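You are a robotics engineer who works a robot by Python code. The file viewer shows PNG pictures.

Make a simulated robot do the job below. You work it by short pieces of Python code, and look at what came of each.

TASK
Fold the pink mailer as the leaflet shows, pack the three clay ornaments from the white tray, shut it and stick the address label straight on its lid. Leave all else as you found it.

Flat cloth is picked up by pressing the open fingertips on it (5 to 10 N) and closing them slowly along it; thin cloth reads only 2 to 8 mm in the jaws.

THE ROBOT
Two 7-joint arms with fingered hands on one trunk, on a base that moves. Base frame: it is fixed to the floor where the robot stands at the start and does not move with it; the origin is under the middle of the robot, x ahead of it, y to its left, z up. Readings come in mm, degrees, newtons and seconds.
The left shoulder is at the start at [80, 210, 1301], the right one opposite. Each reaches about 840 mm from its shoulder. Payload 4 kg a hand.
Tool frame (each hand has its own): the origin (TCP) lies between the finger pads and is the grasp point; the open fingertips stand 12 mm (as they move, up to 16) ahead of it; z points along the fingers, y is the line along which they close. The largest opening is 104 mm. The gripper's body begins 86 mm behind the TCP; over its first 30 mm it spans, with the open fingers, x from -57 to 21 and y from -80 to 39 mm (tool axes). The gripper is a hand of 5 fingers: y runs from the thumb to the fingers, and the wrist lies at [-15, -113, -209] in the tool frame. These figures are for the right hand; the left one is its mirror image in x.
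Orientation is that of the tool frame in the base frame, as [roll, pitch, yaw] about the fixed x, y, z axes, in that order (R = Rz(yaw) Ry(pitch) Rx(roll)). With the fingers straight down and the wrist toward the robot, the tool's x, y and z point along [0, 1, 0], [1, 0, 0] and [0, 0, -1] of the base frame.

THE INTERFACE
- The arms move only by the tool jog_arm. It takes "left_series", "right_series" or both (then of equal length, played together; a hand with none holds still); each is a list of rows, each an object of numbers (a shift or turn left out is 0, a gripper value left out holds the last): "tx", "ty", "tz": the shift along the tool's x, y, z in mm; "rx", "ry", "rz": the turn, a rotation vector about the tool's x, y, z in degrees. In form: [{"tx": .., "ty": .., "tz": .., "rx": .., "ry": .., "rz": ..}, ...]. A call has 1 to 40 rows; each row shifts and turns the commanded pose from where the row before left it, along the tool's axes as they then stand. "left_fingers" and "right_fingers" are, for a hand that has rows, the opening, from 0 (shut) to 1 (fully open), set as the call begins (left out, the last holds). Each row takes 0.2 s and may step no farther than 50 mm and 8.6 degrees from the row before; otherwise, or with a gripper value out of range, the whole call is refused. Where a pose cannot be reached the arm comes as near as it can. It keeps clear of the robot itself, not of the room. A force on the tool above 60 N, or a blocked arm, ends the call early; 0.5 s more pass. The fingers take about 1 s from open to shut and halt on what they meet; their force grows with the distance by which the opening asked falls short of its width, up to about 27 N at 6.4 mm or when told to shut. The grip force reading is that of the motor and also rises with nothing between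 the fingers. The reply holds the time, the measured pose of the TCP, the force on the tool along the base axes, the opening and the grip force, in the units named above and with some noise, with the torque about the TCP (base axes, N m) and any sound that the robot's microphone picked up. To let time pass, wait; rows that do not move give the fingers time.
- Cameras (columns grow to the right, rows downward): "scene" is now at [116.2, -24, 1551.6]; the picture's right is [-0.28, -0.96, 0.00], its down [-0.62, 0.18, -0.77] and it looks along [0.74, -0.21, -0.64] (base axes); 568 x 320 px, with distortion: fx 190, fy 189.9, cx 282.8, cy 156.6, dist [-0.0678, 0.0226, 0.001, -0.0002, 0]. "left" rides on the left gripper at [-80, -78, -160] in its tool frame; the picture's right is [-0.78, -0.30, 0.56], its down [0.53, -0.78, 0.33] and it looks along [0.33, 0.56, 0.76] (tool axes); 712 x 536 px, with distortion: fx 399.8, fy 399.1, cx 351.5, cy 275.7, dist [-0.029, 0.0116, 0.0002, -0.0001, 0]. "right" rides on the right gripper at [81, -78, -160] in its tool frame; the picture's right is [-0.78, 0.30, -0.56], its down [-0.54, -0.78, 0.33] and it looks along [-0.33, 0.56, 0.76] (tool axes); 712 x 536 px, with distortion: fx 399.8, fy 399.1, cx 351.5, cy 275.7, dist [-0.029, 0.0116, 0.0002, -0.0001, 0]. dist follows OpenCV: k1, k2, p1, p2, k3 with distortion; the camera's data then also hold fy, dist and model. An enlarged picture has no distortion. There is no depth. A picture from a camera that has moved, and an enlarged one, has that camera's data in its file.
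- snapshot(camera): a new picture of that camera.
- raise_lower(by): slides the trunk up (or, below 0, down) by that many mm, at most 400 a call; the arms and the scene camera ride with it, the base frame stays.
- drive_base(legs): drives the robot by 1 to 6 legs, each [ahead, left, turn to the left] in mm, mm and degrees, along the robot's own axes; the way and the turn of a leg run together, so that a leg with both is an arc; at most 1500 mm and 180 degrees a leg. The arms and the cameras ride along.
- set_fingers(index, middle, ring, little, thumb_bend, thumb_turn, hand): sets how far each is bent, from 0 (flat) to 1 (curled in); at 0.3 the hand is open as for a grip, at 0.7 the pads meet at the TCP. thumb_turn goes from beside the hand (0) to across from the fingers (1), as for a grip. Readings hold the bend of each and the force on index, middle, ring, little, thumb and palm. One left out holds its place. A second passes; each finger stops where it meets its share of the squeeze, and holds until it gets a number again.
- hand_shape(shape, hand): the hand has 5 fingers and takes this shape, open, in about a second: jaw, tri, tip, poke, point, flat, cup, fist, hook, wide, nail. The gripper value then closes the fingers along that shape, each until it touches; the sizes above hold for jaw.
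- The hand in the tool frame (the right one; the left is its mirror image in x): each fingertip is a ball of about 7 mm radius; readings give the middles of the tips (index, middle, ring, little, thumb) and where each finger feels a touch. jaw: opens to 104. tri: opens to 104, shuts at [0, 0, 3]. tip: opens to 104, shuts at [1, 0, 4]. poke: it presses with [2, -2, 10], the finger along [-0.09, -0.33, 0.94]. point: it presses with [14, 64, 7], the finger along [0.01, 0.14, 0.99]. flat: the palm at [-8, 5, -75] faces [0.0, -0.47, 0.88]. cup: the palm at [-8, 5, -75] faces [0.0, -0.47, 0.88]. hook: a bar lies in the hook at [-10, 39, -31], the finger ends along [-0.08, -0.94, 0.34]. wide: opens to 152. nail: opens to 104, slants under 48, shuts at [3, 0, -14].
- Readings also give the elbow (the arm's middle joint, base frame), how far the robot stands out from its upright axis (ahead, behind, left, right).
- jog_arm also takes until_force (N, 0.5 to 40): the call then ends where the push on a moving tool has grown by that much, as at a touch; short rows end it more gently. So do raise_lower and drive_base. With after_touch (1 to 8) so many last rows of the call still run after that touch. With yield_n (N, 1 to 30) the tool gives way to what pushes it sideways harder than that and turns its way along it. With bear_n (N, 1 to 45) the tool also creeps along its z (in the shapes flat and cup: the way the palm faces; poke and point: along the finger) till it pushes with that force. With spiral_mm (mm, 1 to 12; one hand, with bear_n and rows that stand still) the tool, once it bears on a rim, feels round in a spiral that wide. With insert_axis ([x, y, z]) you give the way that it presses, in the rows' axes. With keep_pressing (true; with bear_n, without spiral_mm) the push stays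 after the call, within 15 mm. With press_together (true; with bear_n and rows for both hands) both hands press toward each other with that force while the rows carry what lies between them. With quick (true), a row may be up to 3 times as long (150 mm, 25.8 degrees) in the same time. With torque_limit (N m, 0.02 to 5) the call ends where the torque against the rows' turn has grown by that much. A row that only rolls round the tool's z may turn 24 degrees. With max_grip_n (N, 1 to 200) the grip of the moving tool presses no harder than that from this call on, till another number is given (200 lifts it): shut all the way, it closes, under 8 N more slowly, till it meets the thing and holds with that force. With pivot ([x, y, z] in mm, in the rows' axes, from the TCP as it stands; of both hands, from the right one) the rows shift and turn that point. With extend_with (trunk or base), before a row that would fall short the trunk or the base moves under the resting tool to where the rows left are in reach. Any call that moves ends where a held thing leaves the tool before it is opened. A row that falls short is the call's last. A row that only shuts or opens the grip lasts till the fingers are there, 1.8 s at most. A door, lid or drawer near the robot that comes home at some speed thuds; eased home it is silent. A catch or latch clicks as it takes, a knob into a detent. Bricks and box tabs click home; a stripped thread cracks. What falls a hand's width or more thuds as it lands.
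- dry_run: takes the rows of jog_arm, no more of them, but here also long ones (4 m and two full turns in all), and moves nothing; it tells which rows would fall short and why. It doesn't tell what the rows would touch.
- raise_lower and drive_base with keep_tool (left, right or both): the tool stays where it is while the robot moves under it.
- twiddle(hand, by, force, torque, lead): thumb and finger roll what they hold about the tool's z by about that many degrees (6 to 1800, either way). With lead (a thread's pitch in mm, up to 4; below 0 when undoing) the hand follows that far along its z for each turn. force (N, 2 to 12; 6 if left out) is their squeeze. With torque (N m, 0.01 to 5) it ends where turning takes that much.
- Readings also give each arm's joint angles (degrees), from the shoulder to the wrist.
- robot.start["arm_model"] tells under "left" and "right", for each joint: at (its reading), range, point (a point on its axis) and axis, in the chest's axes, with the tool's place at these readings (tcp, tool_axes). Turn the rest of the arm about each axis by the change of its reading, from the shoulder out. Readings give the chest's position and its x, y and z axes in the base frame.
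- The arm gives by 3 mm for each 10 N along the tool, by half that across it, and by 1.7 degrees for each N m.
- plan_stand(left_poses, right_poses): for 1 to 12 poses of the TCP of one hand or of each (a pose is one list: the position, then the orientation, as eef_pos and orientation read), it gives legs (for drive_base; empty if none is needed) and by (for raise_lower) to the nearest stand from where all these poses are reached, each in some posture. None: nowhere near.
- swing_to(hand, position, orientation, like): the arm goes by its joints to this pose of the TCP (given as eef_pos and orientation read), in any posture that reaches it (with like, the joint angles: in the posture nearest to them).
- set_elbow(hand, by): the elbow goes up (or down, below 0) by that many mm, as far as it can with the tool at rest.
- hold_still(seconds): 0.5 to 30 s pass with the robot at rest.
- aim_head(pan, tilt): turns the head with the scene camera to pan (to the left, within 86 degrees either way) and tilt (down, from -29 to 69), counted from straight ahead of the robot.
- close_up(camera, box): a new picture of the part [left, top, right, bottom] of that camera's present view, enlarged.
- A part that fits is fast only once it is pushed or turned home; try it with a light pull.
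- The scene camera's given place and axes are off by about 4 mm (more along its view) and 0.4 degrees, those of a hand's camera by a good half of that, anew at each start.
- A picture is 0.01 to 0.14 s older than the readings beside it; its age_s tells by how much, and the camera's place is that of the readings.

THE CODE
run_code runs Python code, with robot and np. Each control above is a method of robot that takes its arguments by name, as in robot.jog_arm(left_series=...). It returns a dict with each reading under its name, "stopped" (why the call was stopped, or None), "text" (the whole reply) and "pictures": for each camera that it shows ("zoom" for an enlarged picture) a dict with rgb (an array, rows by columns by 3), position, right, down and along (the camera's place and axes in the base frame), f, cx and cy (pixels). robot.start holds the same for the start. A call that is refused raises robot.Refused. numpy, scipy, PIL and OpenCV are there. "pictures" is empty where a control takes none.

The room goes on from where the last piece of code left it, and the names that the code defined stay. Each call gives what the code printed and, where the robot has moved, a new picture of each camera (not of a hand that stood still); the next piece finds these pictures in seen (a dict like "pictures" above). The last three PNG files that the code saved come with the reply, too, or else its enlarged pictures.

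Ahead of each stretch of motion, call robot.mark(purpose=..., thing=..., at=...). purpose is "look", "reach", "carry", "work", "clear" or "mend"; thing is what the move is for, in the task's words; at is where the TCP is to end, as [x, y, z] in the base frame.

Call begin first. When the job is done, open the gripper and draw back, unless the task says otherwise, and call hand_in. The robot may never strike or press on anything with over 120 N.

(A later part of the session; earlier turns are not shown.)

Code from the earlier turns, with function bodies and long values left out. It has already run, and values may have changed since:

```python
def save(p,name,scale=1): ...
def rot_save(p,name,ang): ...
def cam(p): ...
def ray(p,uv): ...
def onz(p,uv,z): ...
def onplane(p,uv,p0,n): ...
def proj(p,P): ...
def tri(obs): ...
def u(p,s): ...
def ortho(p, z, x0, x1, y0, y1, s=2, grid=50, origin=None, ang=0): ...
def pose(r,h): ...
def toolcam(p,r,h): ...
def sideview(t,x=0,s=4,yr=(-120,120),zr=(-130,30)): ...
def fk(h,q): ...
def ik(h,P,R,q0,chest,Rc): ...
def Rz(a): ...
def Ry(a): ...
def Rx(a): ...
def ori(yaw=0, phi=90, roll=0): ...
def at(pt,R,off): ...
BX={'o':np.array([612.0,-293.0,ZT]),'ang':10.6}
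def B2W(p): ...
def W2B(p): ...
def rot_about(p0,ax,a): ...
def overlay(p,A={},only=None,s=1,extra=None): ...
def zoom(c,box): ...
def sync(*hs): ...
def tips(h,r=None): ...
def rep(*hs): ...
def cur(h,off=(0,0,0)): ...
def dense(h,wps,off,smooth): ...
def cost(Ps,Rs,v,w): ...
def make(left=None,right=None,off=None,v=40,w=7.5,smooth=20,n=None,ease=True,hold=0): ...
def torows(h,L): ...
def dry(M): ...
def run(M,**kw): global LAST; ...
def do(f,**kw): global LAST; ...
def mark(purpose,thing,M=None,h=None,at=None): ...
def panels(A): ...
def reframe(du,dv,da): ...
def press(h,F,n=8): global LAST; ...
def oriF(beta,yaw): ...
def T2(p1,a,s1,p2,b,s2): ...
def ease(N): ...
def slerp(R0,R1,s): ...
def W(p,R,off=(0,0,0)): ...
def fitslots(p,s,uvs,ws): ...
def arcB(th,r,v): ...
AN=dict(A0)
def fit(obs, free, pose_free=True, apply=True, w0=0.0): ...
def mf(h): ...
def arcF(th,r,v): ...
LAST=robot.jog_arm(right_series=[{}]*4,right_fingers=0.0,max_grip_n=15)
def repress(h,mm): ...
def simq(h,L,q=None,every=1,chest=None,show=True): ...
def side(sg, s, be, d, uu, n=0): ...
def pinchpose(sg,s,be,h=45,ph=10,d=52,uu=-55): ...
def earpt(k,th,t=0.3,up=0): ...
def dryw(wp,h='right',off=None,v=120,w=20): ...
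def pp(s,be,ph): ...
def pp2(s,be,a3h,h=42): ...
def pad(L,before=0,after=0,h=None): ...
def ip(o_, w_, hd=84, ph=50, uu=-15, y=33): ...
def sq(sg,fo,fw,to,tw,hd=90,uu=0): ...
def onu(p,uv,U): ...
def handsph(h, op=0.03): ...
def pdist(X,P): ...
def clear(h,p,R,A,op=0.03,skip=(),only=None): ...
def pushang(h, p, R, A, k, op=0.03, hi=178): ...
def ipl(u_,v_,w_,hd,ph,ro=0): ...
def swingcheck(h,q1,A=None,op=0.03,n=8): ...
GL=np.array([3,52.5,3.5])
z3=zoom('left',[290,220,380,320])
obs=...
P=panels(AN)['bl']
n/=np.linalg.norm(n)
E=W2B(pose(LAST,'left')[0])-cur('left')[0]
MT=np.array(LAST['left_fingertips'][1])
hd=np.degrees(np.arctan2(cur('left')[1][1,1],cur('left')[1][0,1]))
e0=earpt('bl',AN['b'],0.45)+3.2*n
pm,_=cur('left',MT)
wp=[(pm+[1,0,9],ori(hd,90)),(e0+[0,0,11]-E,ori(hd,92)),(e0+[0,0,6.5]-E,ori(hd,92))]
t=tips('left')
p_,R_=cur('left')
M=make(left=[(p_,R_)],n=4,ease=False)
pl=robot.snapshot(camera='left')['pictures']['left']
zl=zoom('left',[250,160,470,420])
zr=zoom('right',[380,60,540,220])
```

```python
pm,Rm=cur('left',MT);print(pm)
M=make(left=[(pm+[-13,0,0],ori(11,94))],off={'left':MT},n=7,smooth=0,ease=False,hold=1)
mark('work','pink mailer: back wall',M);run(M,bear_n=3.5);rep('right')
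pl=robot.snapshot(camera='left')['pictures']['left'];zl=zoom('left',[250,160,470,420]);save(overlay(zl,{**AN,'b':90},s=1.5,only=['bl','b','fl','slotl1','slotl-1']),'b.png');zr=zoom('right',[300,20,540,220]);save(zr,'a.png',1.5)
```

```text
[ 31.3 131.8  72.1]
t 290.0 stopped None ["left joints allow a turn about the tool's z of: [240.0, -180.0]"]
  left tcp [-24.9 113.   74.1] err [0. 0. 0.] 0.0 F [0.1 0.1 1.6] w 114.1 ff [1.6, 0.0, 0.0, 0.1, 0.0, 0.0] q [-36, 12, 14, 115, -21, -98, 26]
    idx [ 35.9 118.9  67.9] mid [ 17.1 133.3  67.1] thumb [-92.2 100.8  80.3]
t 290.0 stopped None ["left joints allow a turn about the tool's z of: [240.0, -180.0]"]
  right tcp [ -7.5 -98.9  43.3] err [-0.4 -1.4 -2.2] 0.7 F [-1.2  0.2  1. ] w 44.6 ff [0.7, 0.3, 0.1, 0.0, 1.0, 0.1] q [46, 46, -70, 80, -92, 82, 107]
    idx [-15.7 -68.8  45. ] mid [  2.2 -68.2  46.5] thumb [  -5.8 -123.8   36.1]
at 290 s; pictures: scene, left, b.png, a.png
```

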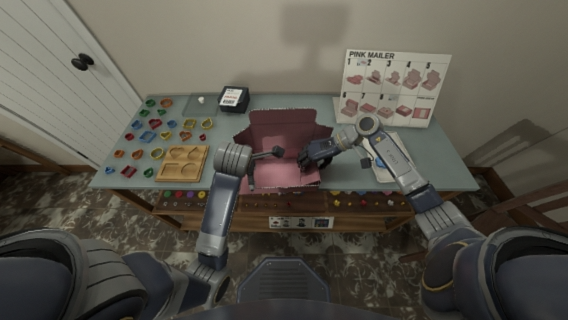

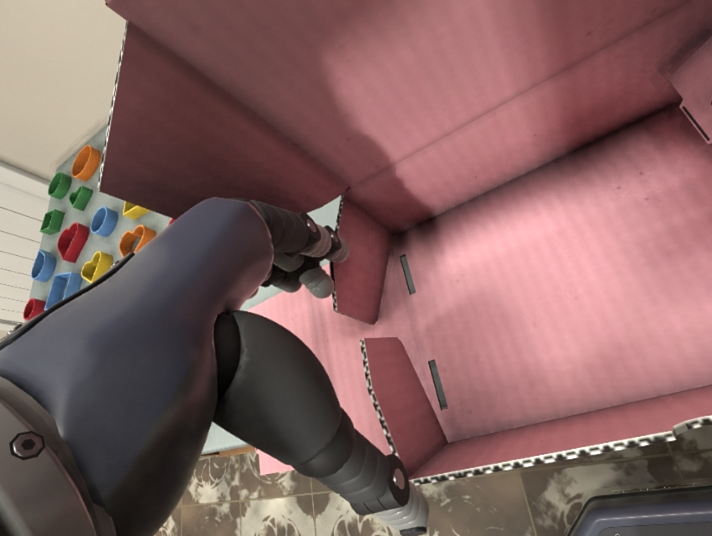

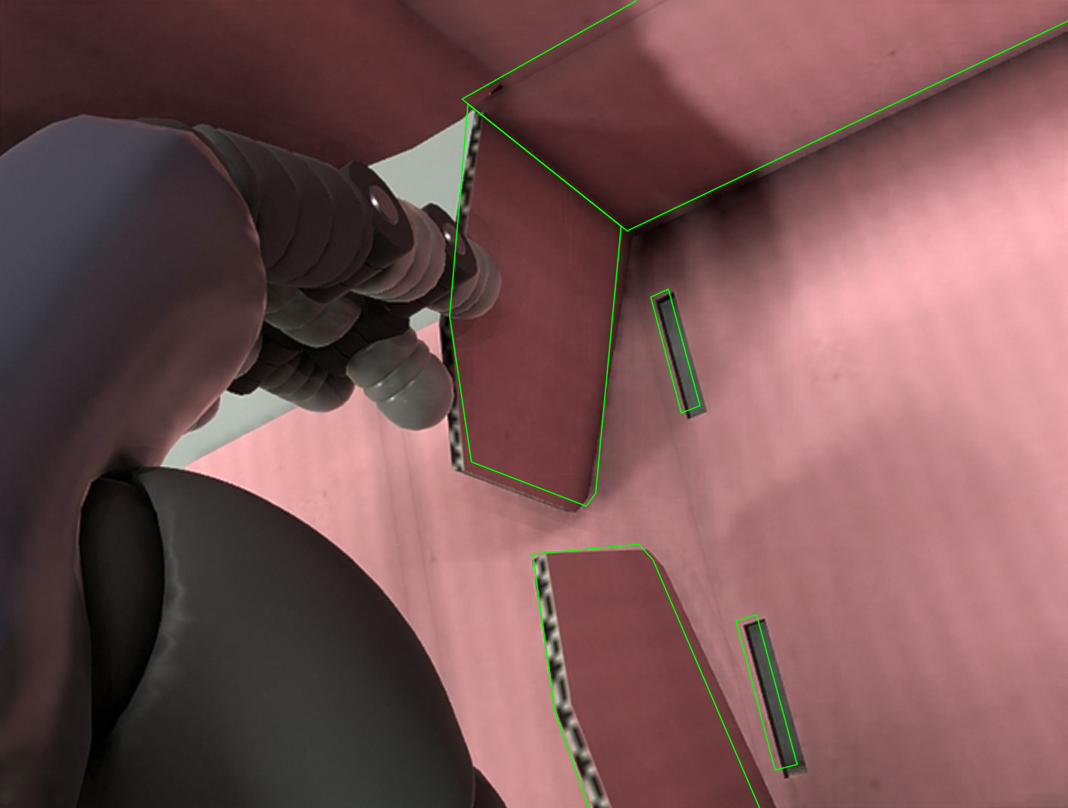

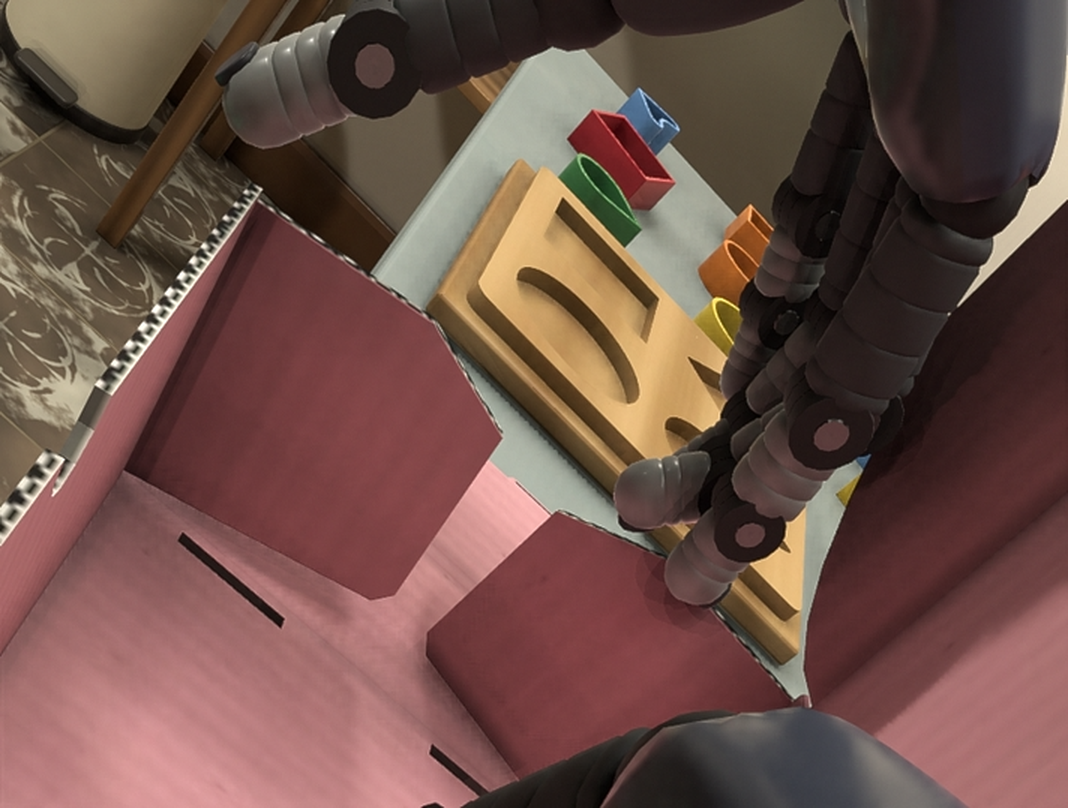

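```python
IT=np.array(LAST['left_fingertips'][0]);pi_,Ri=cur('left',IT)
M=make(left=[(pi_+[-1.5,0,-0.5],ori(11,88)),(pi_+[-1.5,0,-2],ori(11,83))],off={'left':IT},n=4,smooth=0,ease=False)
mark('work','pink mailer: front wall',M);run(M)
do('set_fingers',hand='left',thumb_bend=0.32);rep();print(LAST['left_fingertips'],LAST['right_bend'])
pl=robot.snapshot(camera='left')['pictures']['left'];save(overlay(pl,{**AN,'b':90,'f':90},s=1.5),'b.png');zr=zoom('right',[200,20,540,300]);save(zr,'a.png',1.5)
```

```text
t 291.3 stopped None ["left joints allow a turn about the tool's z of: [110.0, -180.0]"]
  left tcp [-28.3 112.3  61.8] err [-1.7 -0.8  1.4] 0.5 F [-1.2  0.4  2.9] w 115.8 ff [1.8, 0.0, 0.0, 0.0, 1.5, 0.1] q [-39, 1, 10, 118, -28, -84, 35]
    idx [ 32.7 117.7  67. ] mid [ 14.4 132.3  63.5] thumb [-97.9 101.7  57.2]
t 292.7 stopped None []
  left tcp [-25.8 112.4  61.4] err [ 0.7 -0.7  1. ] 0.4 F [-0.1  0.   2.4] w 100.5 ff [3.2, 0.2, 0.0, 0.1, 0.3, 0.1] q [-39, 1, 10, 118, -28, -84, 35]
    idx [ 31.3 117.3  65.3] mid [ 16.9 132.4  63.3] thumb [-81.4 100.7  52.5]
  right tcp [ -7.6 -99.2  43.4] err [-0.4 -1.7 -2.1] 0.5 F [-0.5 -0.7  0.9] w 45.0 ff [0.7, 0.1, 0.0, 0.0, 1.3, 0.0] q [46, 46, -70, 80, -92, 82, 107]
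    idx [-15.8 -69.1  45.2] mid [  1.5 -68.6  46.3] thumb [  -5.8 -124.    36.1]
[[-5.7, 57.1, 3.2], [11.8, 45.5, 3.8], [26.6, 59.1, -0.3], [42.8, 57.3, -19.1], [-1.3, -57.5, 1.8]] [0.53, 0.53, 0.53, 0.56, 0.53, 1.0]
at 293 s; pictures: scene, left, b.png, a.png
```

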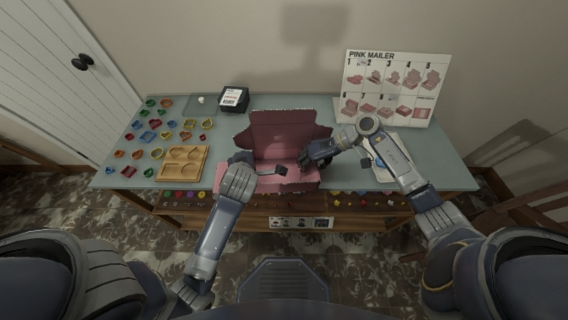

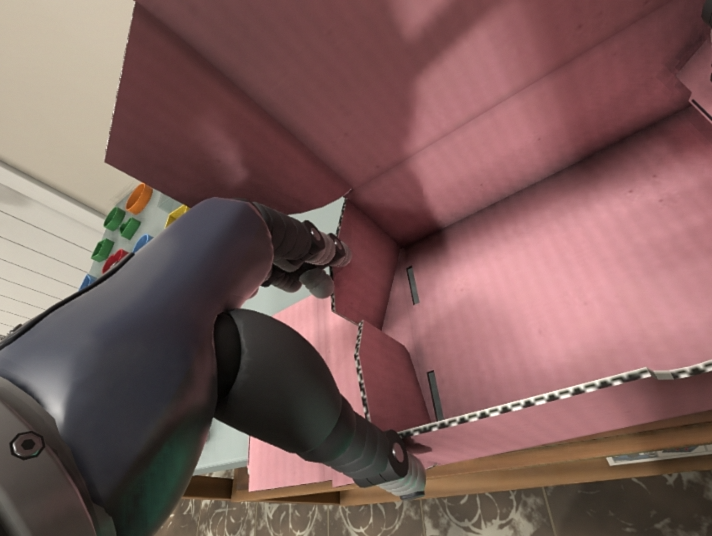

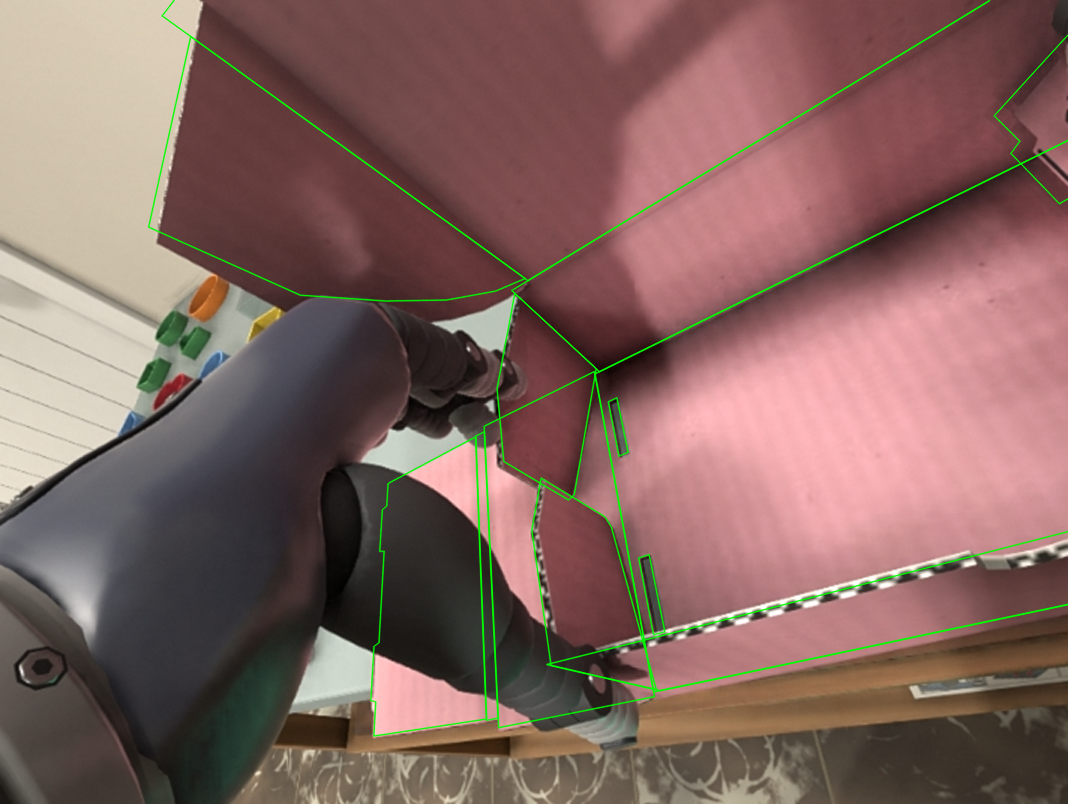

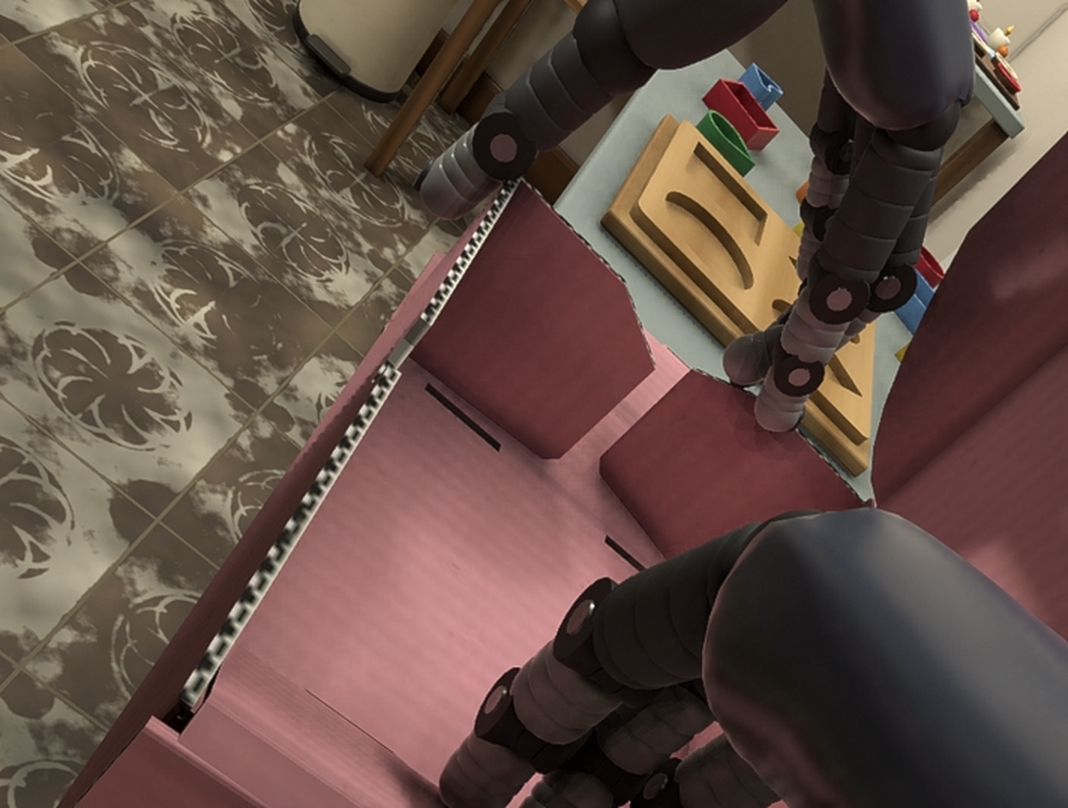

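```python
AN.update(b=90,f=90,lid=8)
M=make(right=[sq(-1,-26,34,12,28,90,-7)],n=3,smooth=0,ease=False,hold=1)
mark('work','pink mailer: right inner panel',M);run(M,right_fingers=0.22,max_grip_n=14);rep('left');print(LAST['right_finger_force'],LAST['right_bend'])
pl=robot.snapshot(camera='left')['pictures']['left'];save(pl,'b.png',1.5);z2=zoom('scene',[260,110,360,200]);save(z2,'a.png',2);save(zoom('right',[150,190,420,430]),'c.png',1.5)
```

```text
t 294.0 stopped None ["right joints allow a turn about the tool's z of: [60.0, -360.0]"]
  right tcp [  -8.4 -107.1   31.3] err [-1.4 -1.5 -3. ] 0.7 F [ 0.   0.2 -0.4] w 32.6 ff [1.4, 0.6, 0.2, 0.1, 2.4, 0.0] q [48, 45, -72, 82, -95, 80, 110]
    idx [-14.4 -81.8  31.2] mid [  2.7 -80.7  31.1] thumb [  -8.3 -125.1   26.6]
t 294.0 stopped None ["right joints allow a turn about the tool's z of: [60.0, -360.0]"]
  left tcp [-26.8 113.2  61.1] err [-0.3  0.1  0.7] 0.4 F [-0.6 -1.1  4.1] w 95.5 ff [2.4, 0.1, 0.0, 0.0, 1.4, 0.0] q [-39, 1, 10, 118, -28, -84, 35]
    idx [ 31.6 117.8  65.2] mid [ 15.8 133.2  62.9] thumb [-77.8 102.   51. ]
8.5 [0.56, 0.56, 0.57, 0.59, 0.6, 1.0]
at 295 s; pictures: scene, right, left, b.png, a.png, c.png
```

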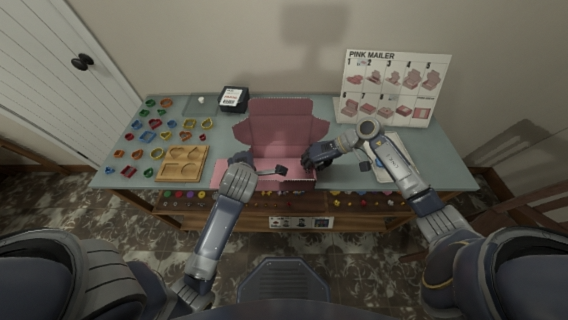

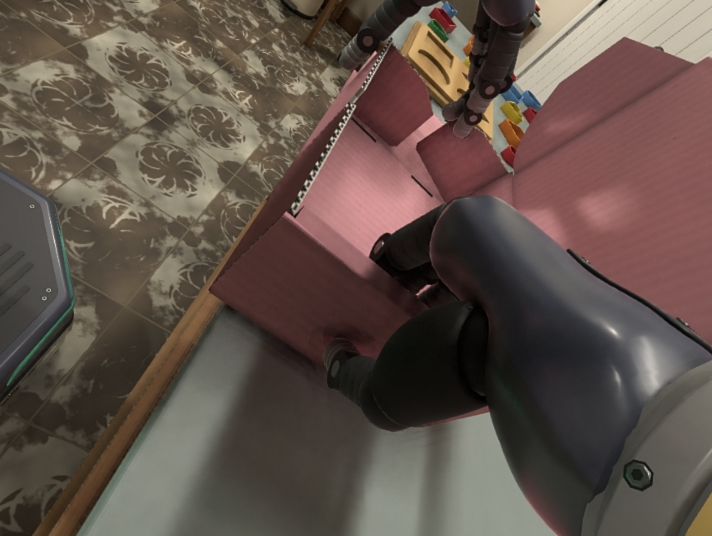

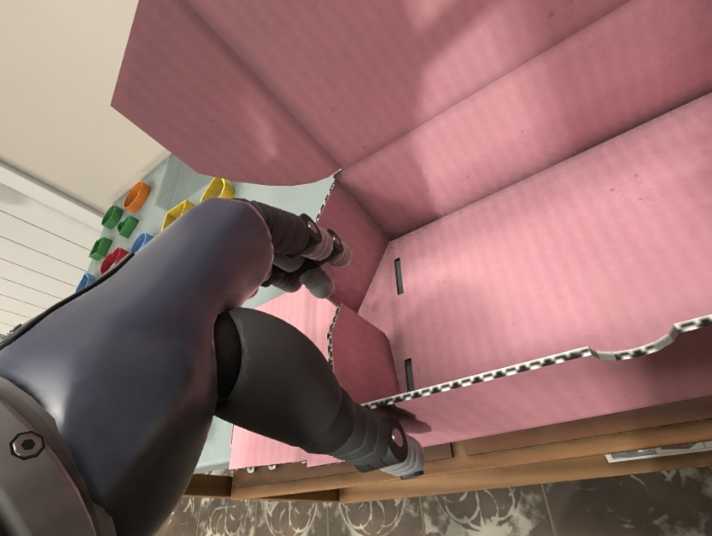

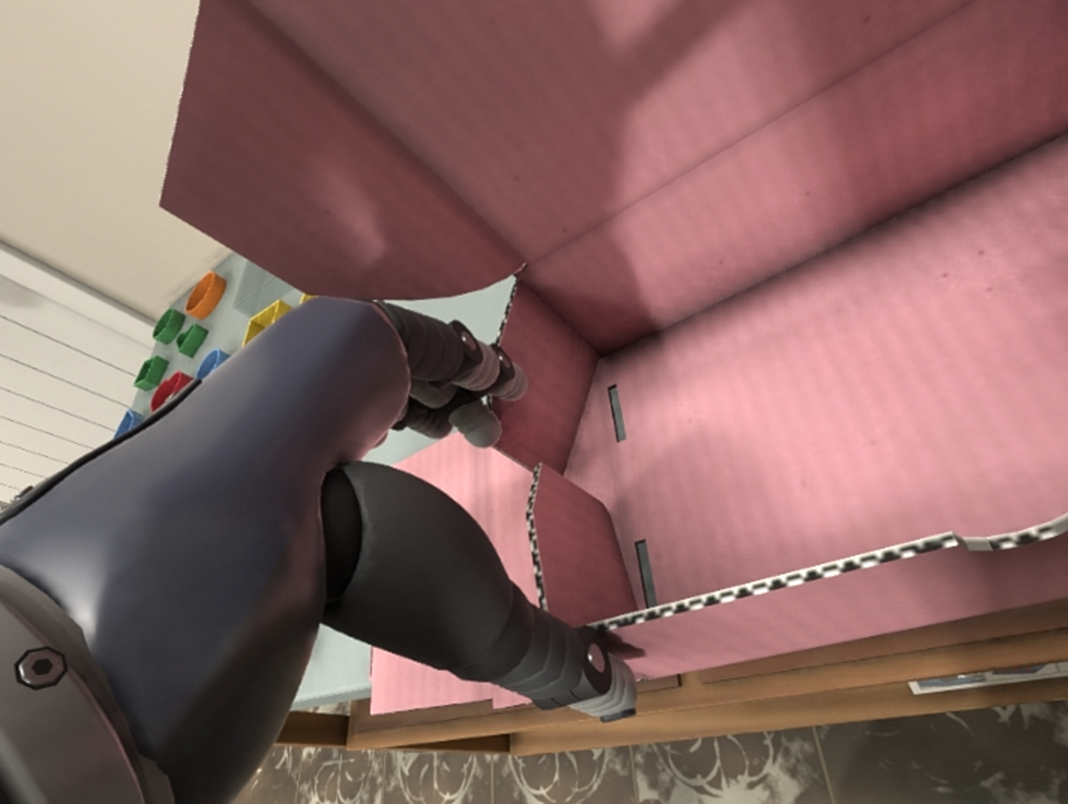

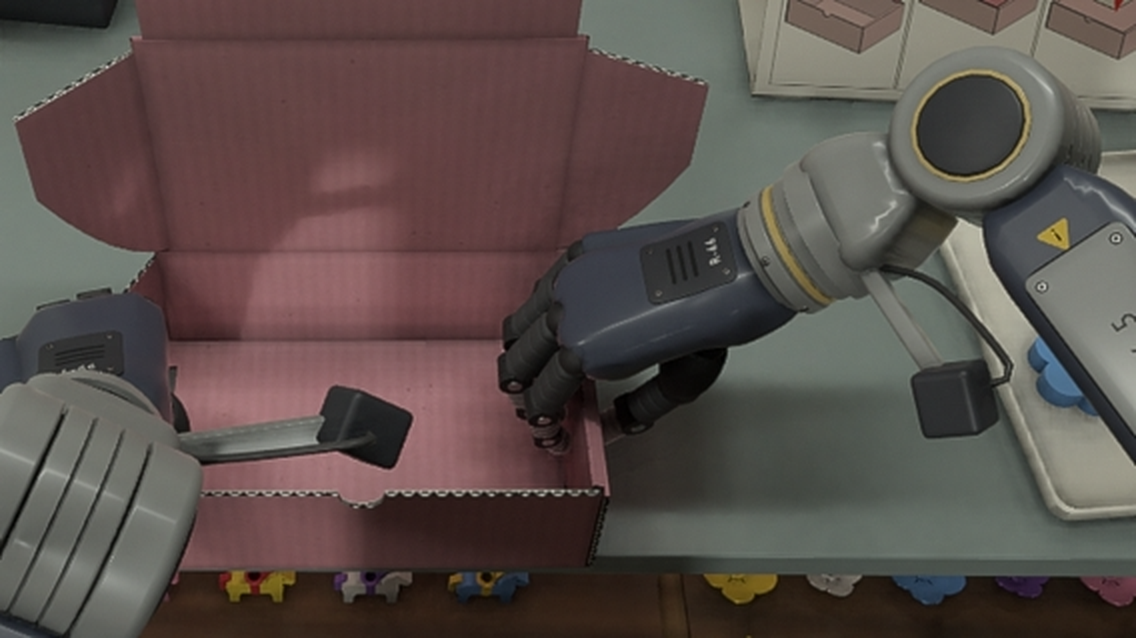

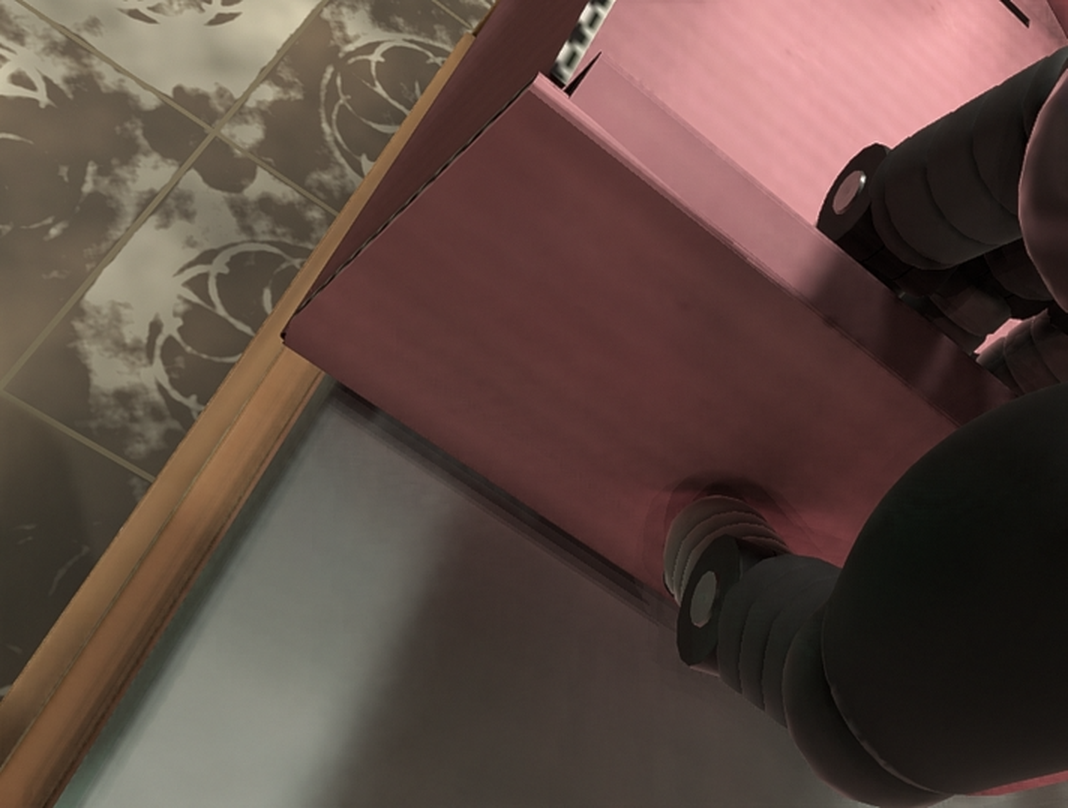

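```python
M=make(right=[((-6,-108,29),ori(89,88))],n=2,smooth=0,ease=False,hold=3)
mark('work','pink mailer: right inner panel',M);r=run(M,right_fingers=0.0,max_grip_n=22);rep('left');print(LAST['right_finger_force'],LAST['right_bend']);print([l for l in r['text'].split('\n') if 'sound' in l.lower() or 'click' in l.lower()])
pl=robot.snapshot(camera='left')['pictures']['left'];save(pl,'b.png',1.5);z2=zoom('scene',[260,110,360,200]);save(z2,'a.png',2);save(zoom('right',[150,190,420,430]),'c.png',1.5)
```

```text
t 296.1 stopped None ["right joints allow a turn about the tool's z of: [60.0, -340.0]"]
  right tcp [  -6.9 -110.3   29. ] err [-0.9 -2.3  0. ] 0.3 F [-0.4  1.2  4.1] w 12.9 ff [10.8, 5.1, 0.3, 1.1, 16.5, 0.1] q [47, 47, -74, 84, -100, 80, 116]
    idx [-11.  -97.1  26.5] mid [  4.2 -96.   26.8] thumb [  -7.3 -115.6   28.2]
t 296.1 stopped None ["right joints allow a turn about the tool's z of: [60.0, -340.0]"]
  left tcp [-25.1 112.9  59.9] err [ 1.4 -0.3 -0.5] 0.5 F [-0.3  0.2 -0.9] w 92.4 ff [0.1, 0.1, 0.0, 0.0, 0.0, 0.1] q [-39, 1, 10, 118, -28, -84, 35]
    idx [ 32.1 118.1  63.7] mid [ 17.6 132.9  61.4] thumb [-74.1 101.4  49.8]
21.8 [0.67, 0.66, 0.65, 0.67, 0.67, 1.0]
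[]
at 296 s; pictures: scene, right, b.png, a.png, c.png
```

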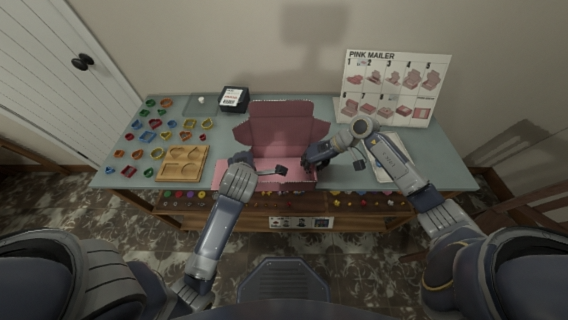

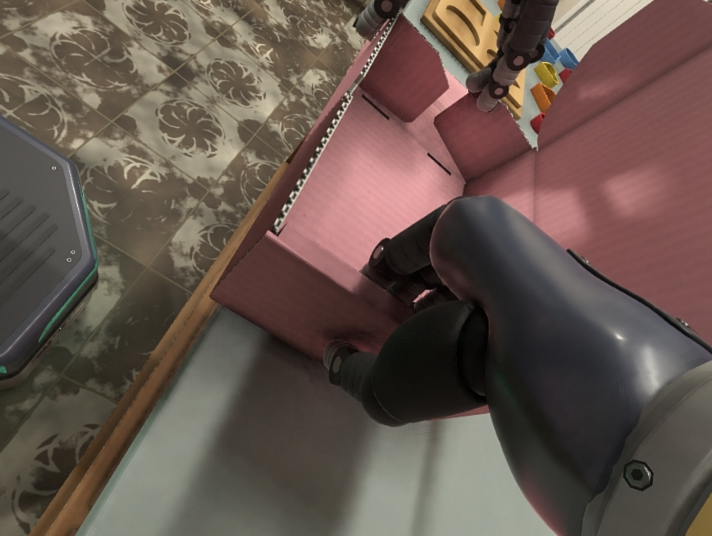

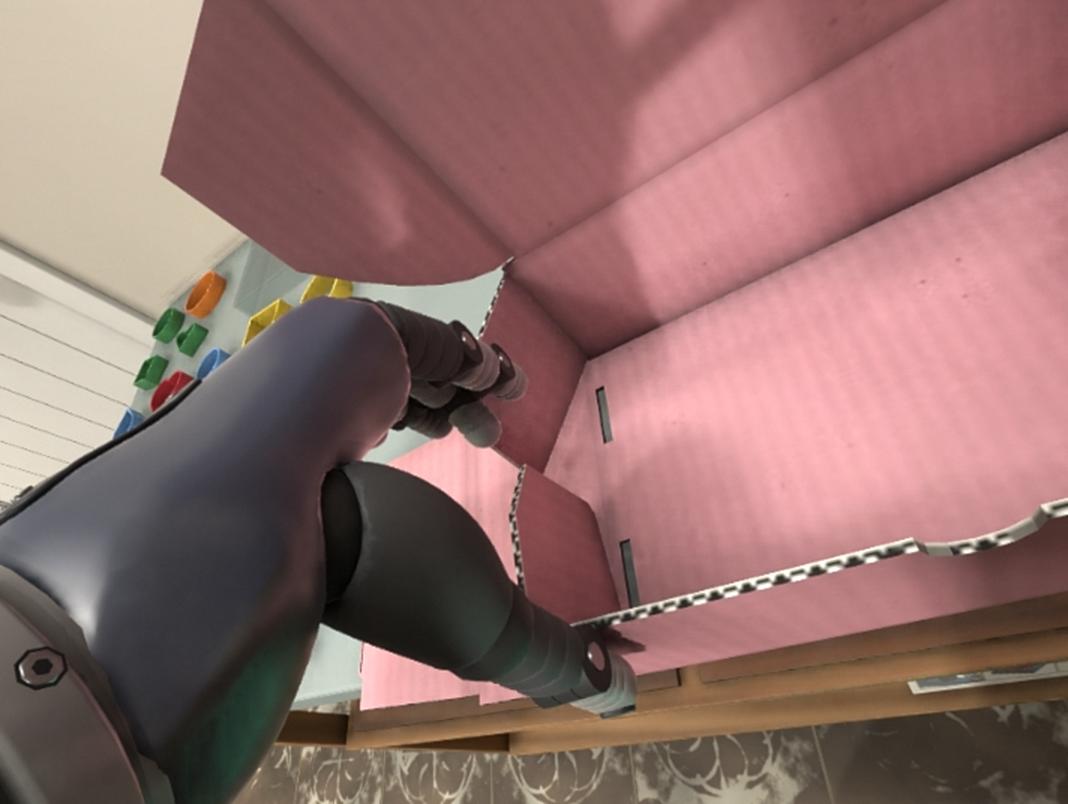

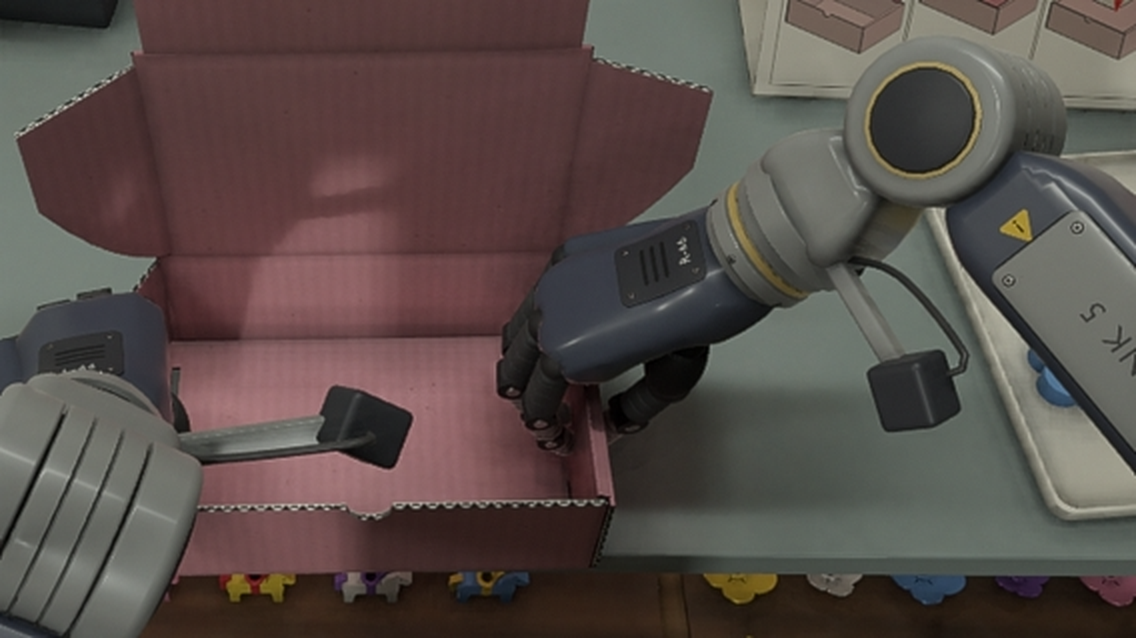

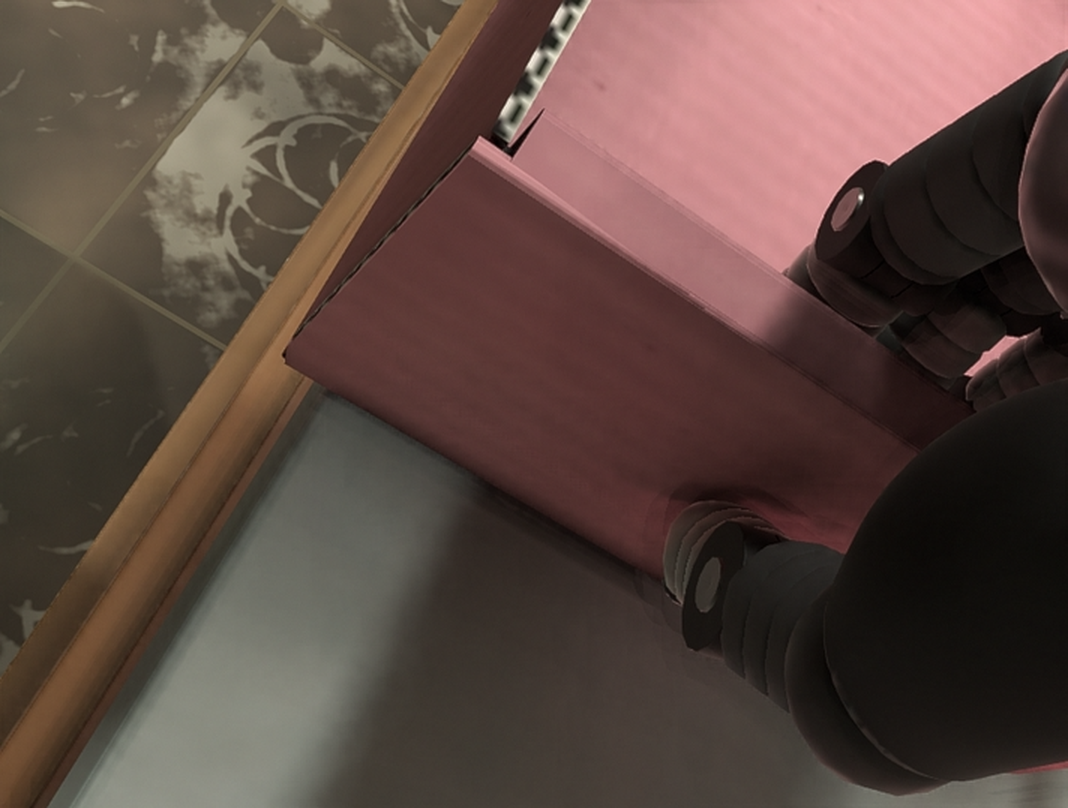

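```python
print(r['text'][-900:]);print([k for k in r.keys()])
z3=zoom('scene',[298,155,328,190]);save(np.clip((z3['rgb']/255.)**0.7*255,0,255),'a.png',2)
```

```text
: [-0.85, 0.65, 3.3]
right_ft_torque: [-0.02, 0.05, 0.09]
right_width: 12.9
right_finger_force: 21.8
right_shape: jaw
right_bend: [0.67, 0.66, 0.65, 0.67, 0.67, 1.0]
right_finger forces: [10.8, 5.1, 0.3, 1.1, 16.5, 0.1]
right_fingertips: [[4.3, 13.1, 2.9], [-10.9, 14.4, 2.6], [-26.5, 14.6, -0.5], [-41.8, 13.7, -11.8], [0.3, -5.3, 0.6]]
right_touch: [[4.9, 8.8, 2.1], [-11.2, 9.2, 2.8], [-26.9, 9.1, -1.2], [-43.2, 9.3, -11.7], [-0.4, 0.4, 0.8]]
right_joint angles: [46.6, 47.0, -74.0, 83.7, -100.3, 79.5, 115.8]
right_elbow: [363.6, -724.3, 1006.1]
right joints allow a turn about the tool's z of: [60.0, -340.0]
trunk travel left (down, up): [-590.0, 250.0]
robot x, y, heading: [85.2, -387.8, 10.3]
stands out: [519.0, 270.0, 301.0, 457.0]
chest position: [86.3, -388.8, 1215.5]
chest axes: [[0.9835, 0.1807, -0.0016], [-0.1807, 0.9835, 0.0002], [0.0016, 0.0001, 1.0]]
head pan, tilt: [0.0, 55.0]
['stopped', 'text', 't', 'left_eef_pos', 'left_orientation', 'left_wrist_force', 'left_mean force', 'left_ft_torque', 'left_width', 'left_finger_force', 'left_shape', 'left_bend', 'left_finger forces', 'left_fingertips', 'left_joint angles', 'left_elbow', 'right_eef_pos', 'right_orientation', 'right_wrist_force', 'right_mean force', 'right_ft_torque', 'right_width', 'right_finger_force', 'right_shape', 'right_bend', 'right_finger forces', 'right_fingertips', 'right_touch', 'right_joint angles', 'right_elbow', "right joints allow a turn about the tool's z of", 'trunk travel left (down, up)', 'robot x, y, heading', 'stands out', 'chest position', 'chest axes', 'head pan, tilt', 'pictures']
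at 296 s; pictures: a.png
```

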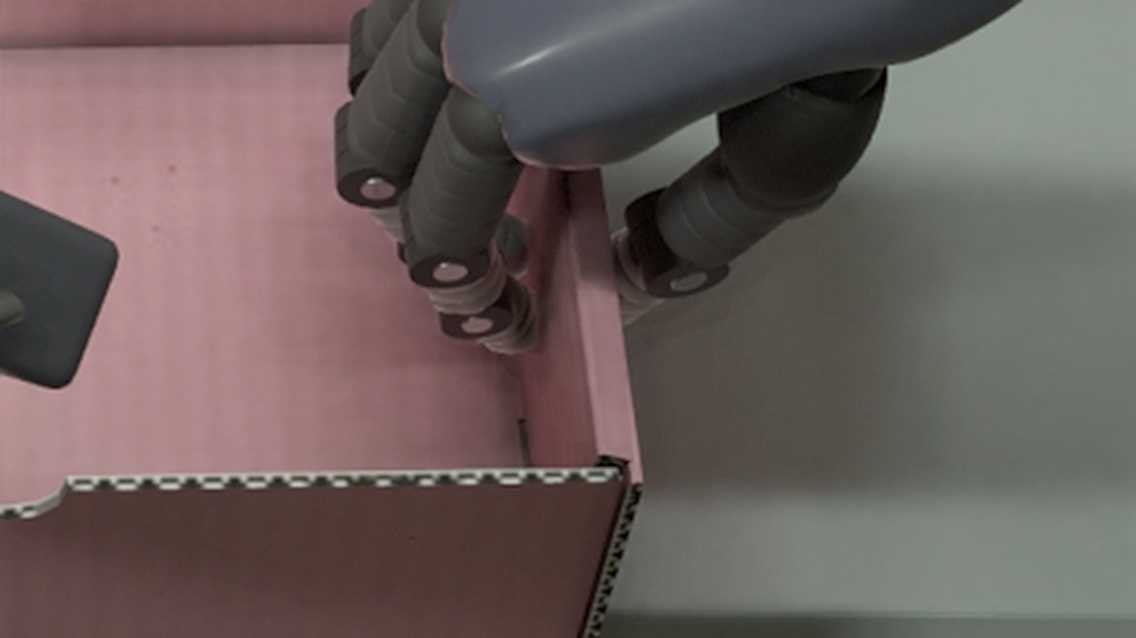

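```python
pr=robot.snapshot(camera='right')['pictures']['right'];z1=zoom('right',[240,190,330,270]);save(z1,'a.png',1.5);save(pr,'b.png',1.5);z2=zoom('scene',[210,85,370,205]);save(z2,'c.png',2)
```

```text
at 296 s; pictures: a.png, b.png, c.png
```

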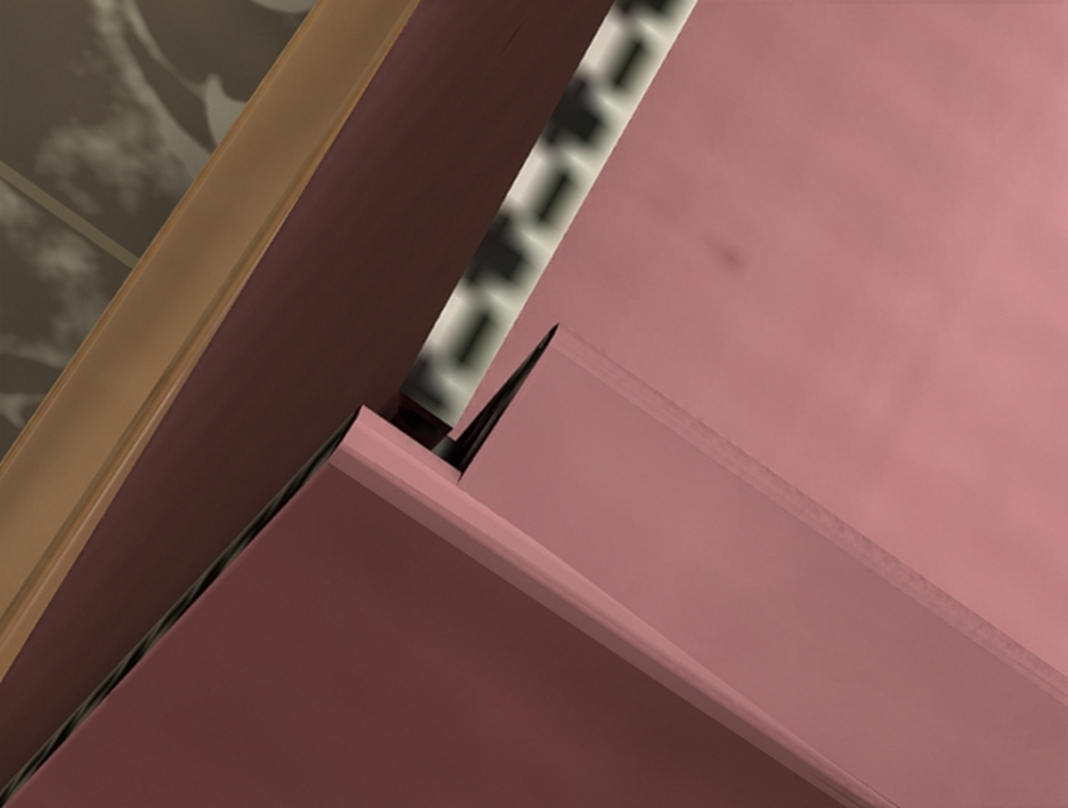

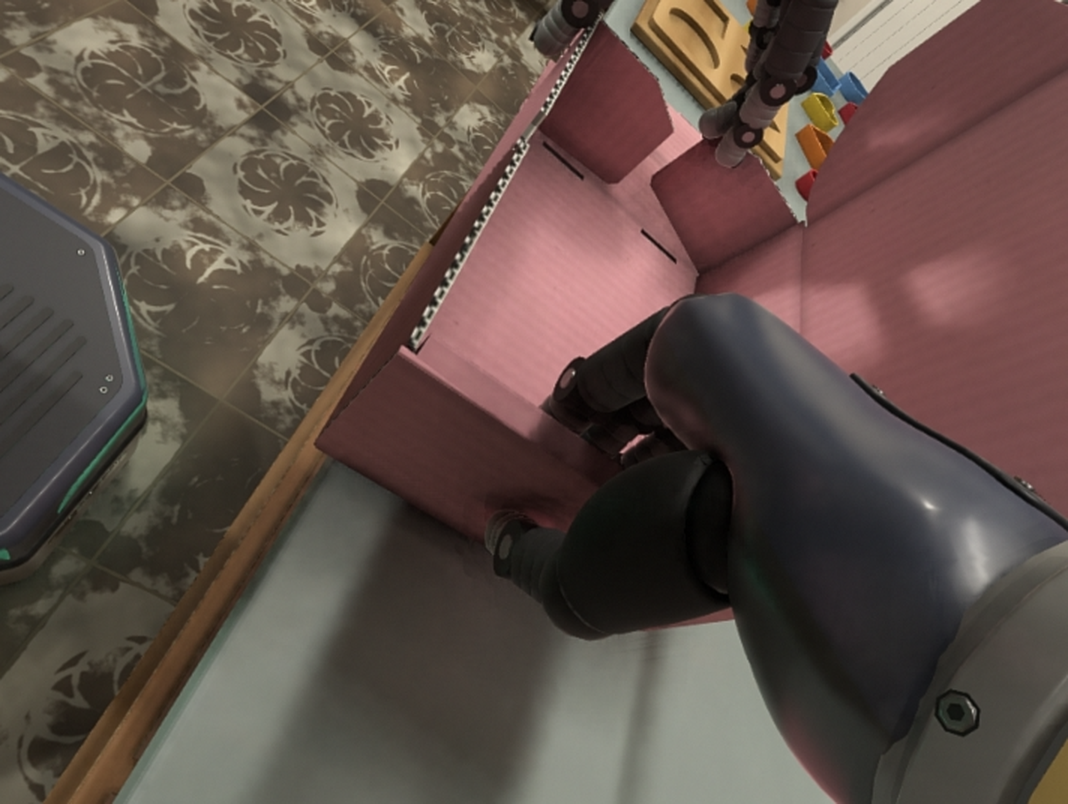

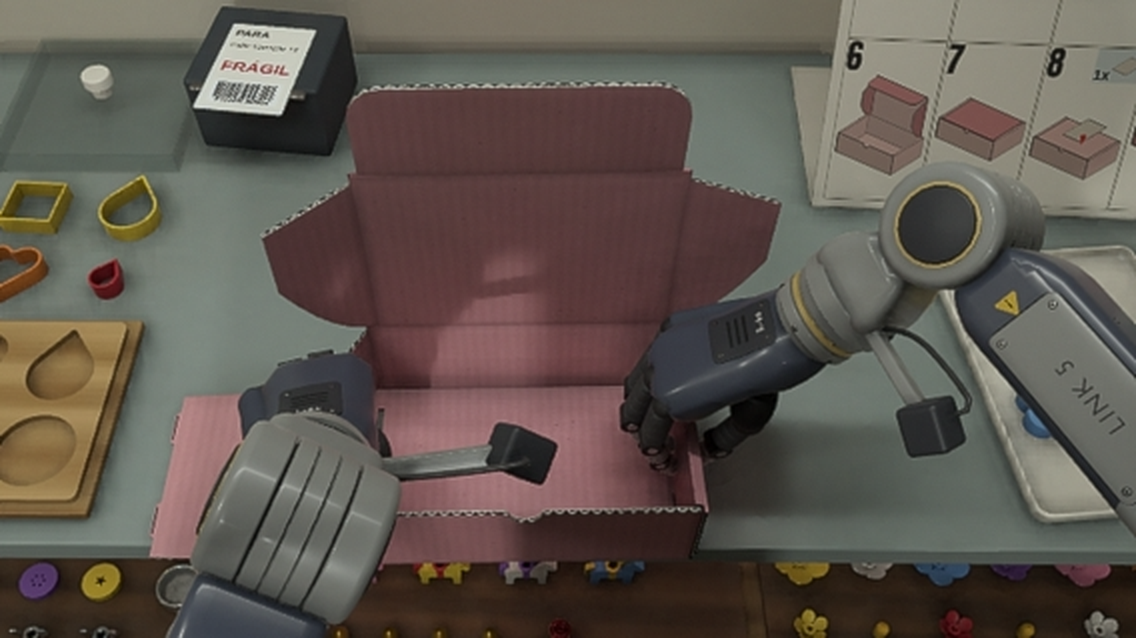

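```python
AN.update(sr=90,s1r=90,s2r=90,b=85,f=90)
obs=[(pr,1.5,'sr',0,(316,444)),(pr,1.5,'slotl-1',0,(582,179)),(pr,1.5,'slotl-1',3,(544,143)),(pr,1.5,'slotl1',0,(641,230)),(pr,1.5,'slotl1',3,(676,262)),(pr,1.5,'f',2,(602,20)),(pr,1.5,'b',2,(806,224)),(z1,1.5,'f',3,(428,410)),(z1,1.5,'sr',1,(350,425)),(z2,2,'s2l',1,(150,555)),(z2,2,'s2l',10,(185,397)),(z2,2,'sr',0,(694,557)),(z2,2,'lid',3,(691,171)),(z2,2,'lid',2,(348,174)),(z3,2,'sr',1,(638,485)),(z3,2,'f',3,(622,477))]
fit(obs,['b','f','sr','lid']);rep();print(BX)
A={**AN,'s2r':270-AN['sr']-AN['s1r']}
save(overlay(z1,A,s=1.5,only=['sr','s1r','s2r','f']),'a.png');save(overlay(z3,A,s=2,only=['sr','s1r','s2r','f','slotr-1','slotr1']),'b.png')
```

```text
pose [ 4.4  4.8 -1. ] {'b': 82.9, 'f': 90.9, 'sr': 89.3, 'lid': 5.1} res [0.3 1.5 1.5 2.6 2.2 4.5 2.3 1.7 1.  3.6 1.8 3.8 0.3 1.5 0.8 0.9]
t 296.1 stopped None ["right joints allow a turn about the tool's z of: [60.0, -340.0]"]
  left tcp [-31.3 107.5  59.9] err [ 1.4 -0.2 -0.5] 0.5 F [-0.3  0.2 -0.9] w 92.4 ff [0.1, 0.1, 0.0, 0.0, 0.0, 0.1] q [-39, 1, 10, 118, -28, -84, 35]
    idx [ 25.7 113.7  63.7] mid [ 11.  128.3  61.4] thumb [-80.1  95.2  49.8]
  right tcp [  -9.2 -115.3   29. ] err [-0.9 -2.3  0. ] 0.3 F [-0.5  1.2  4.1] w 12.9 ff [10.8, 5.1, 0.3, 1.1, 16.5, 0.1] q [47, 47, -74, 84, -100, 80, 116]
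    idx [ -13.6 -102.1   26.5] mid [   1.6 -100.8   26.8] thumb [  -9.5 -120.6   28.2]
{'o': array([ 536.3, -302.1,  823. ]), 'ang': np.float64(11.270118354427758)}
at 296 s; pictures: a.png, b.png
```

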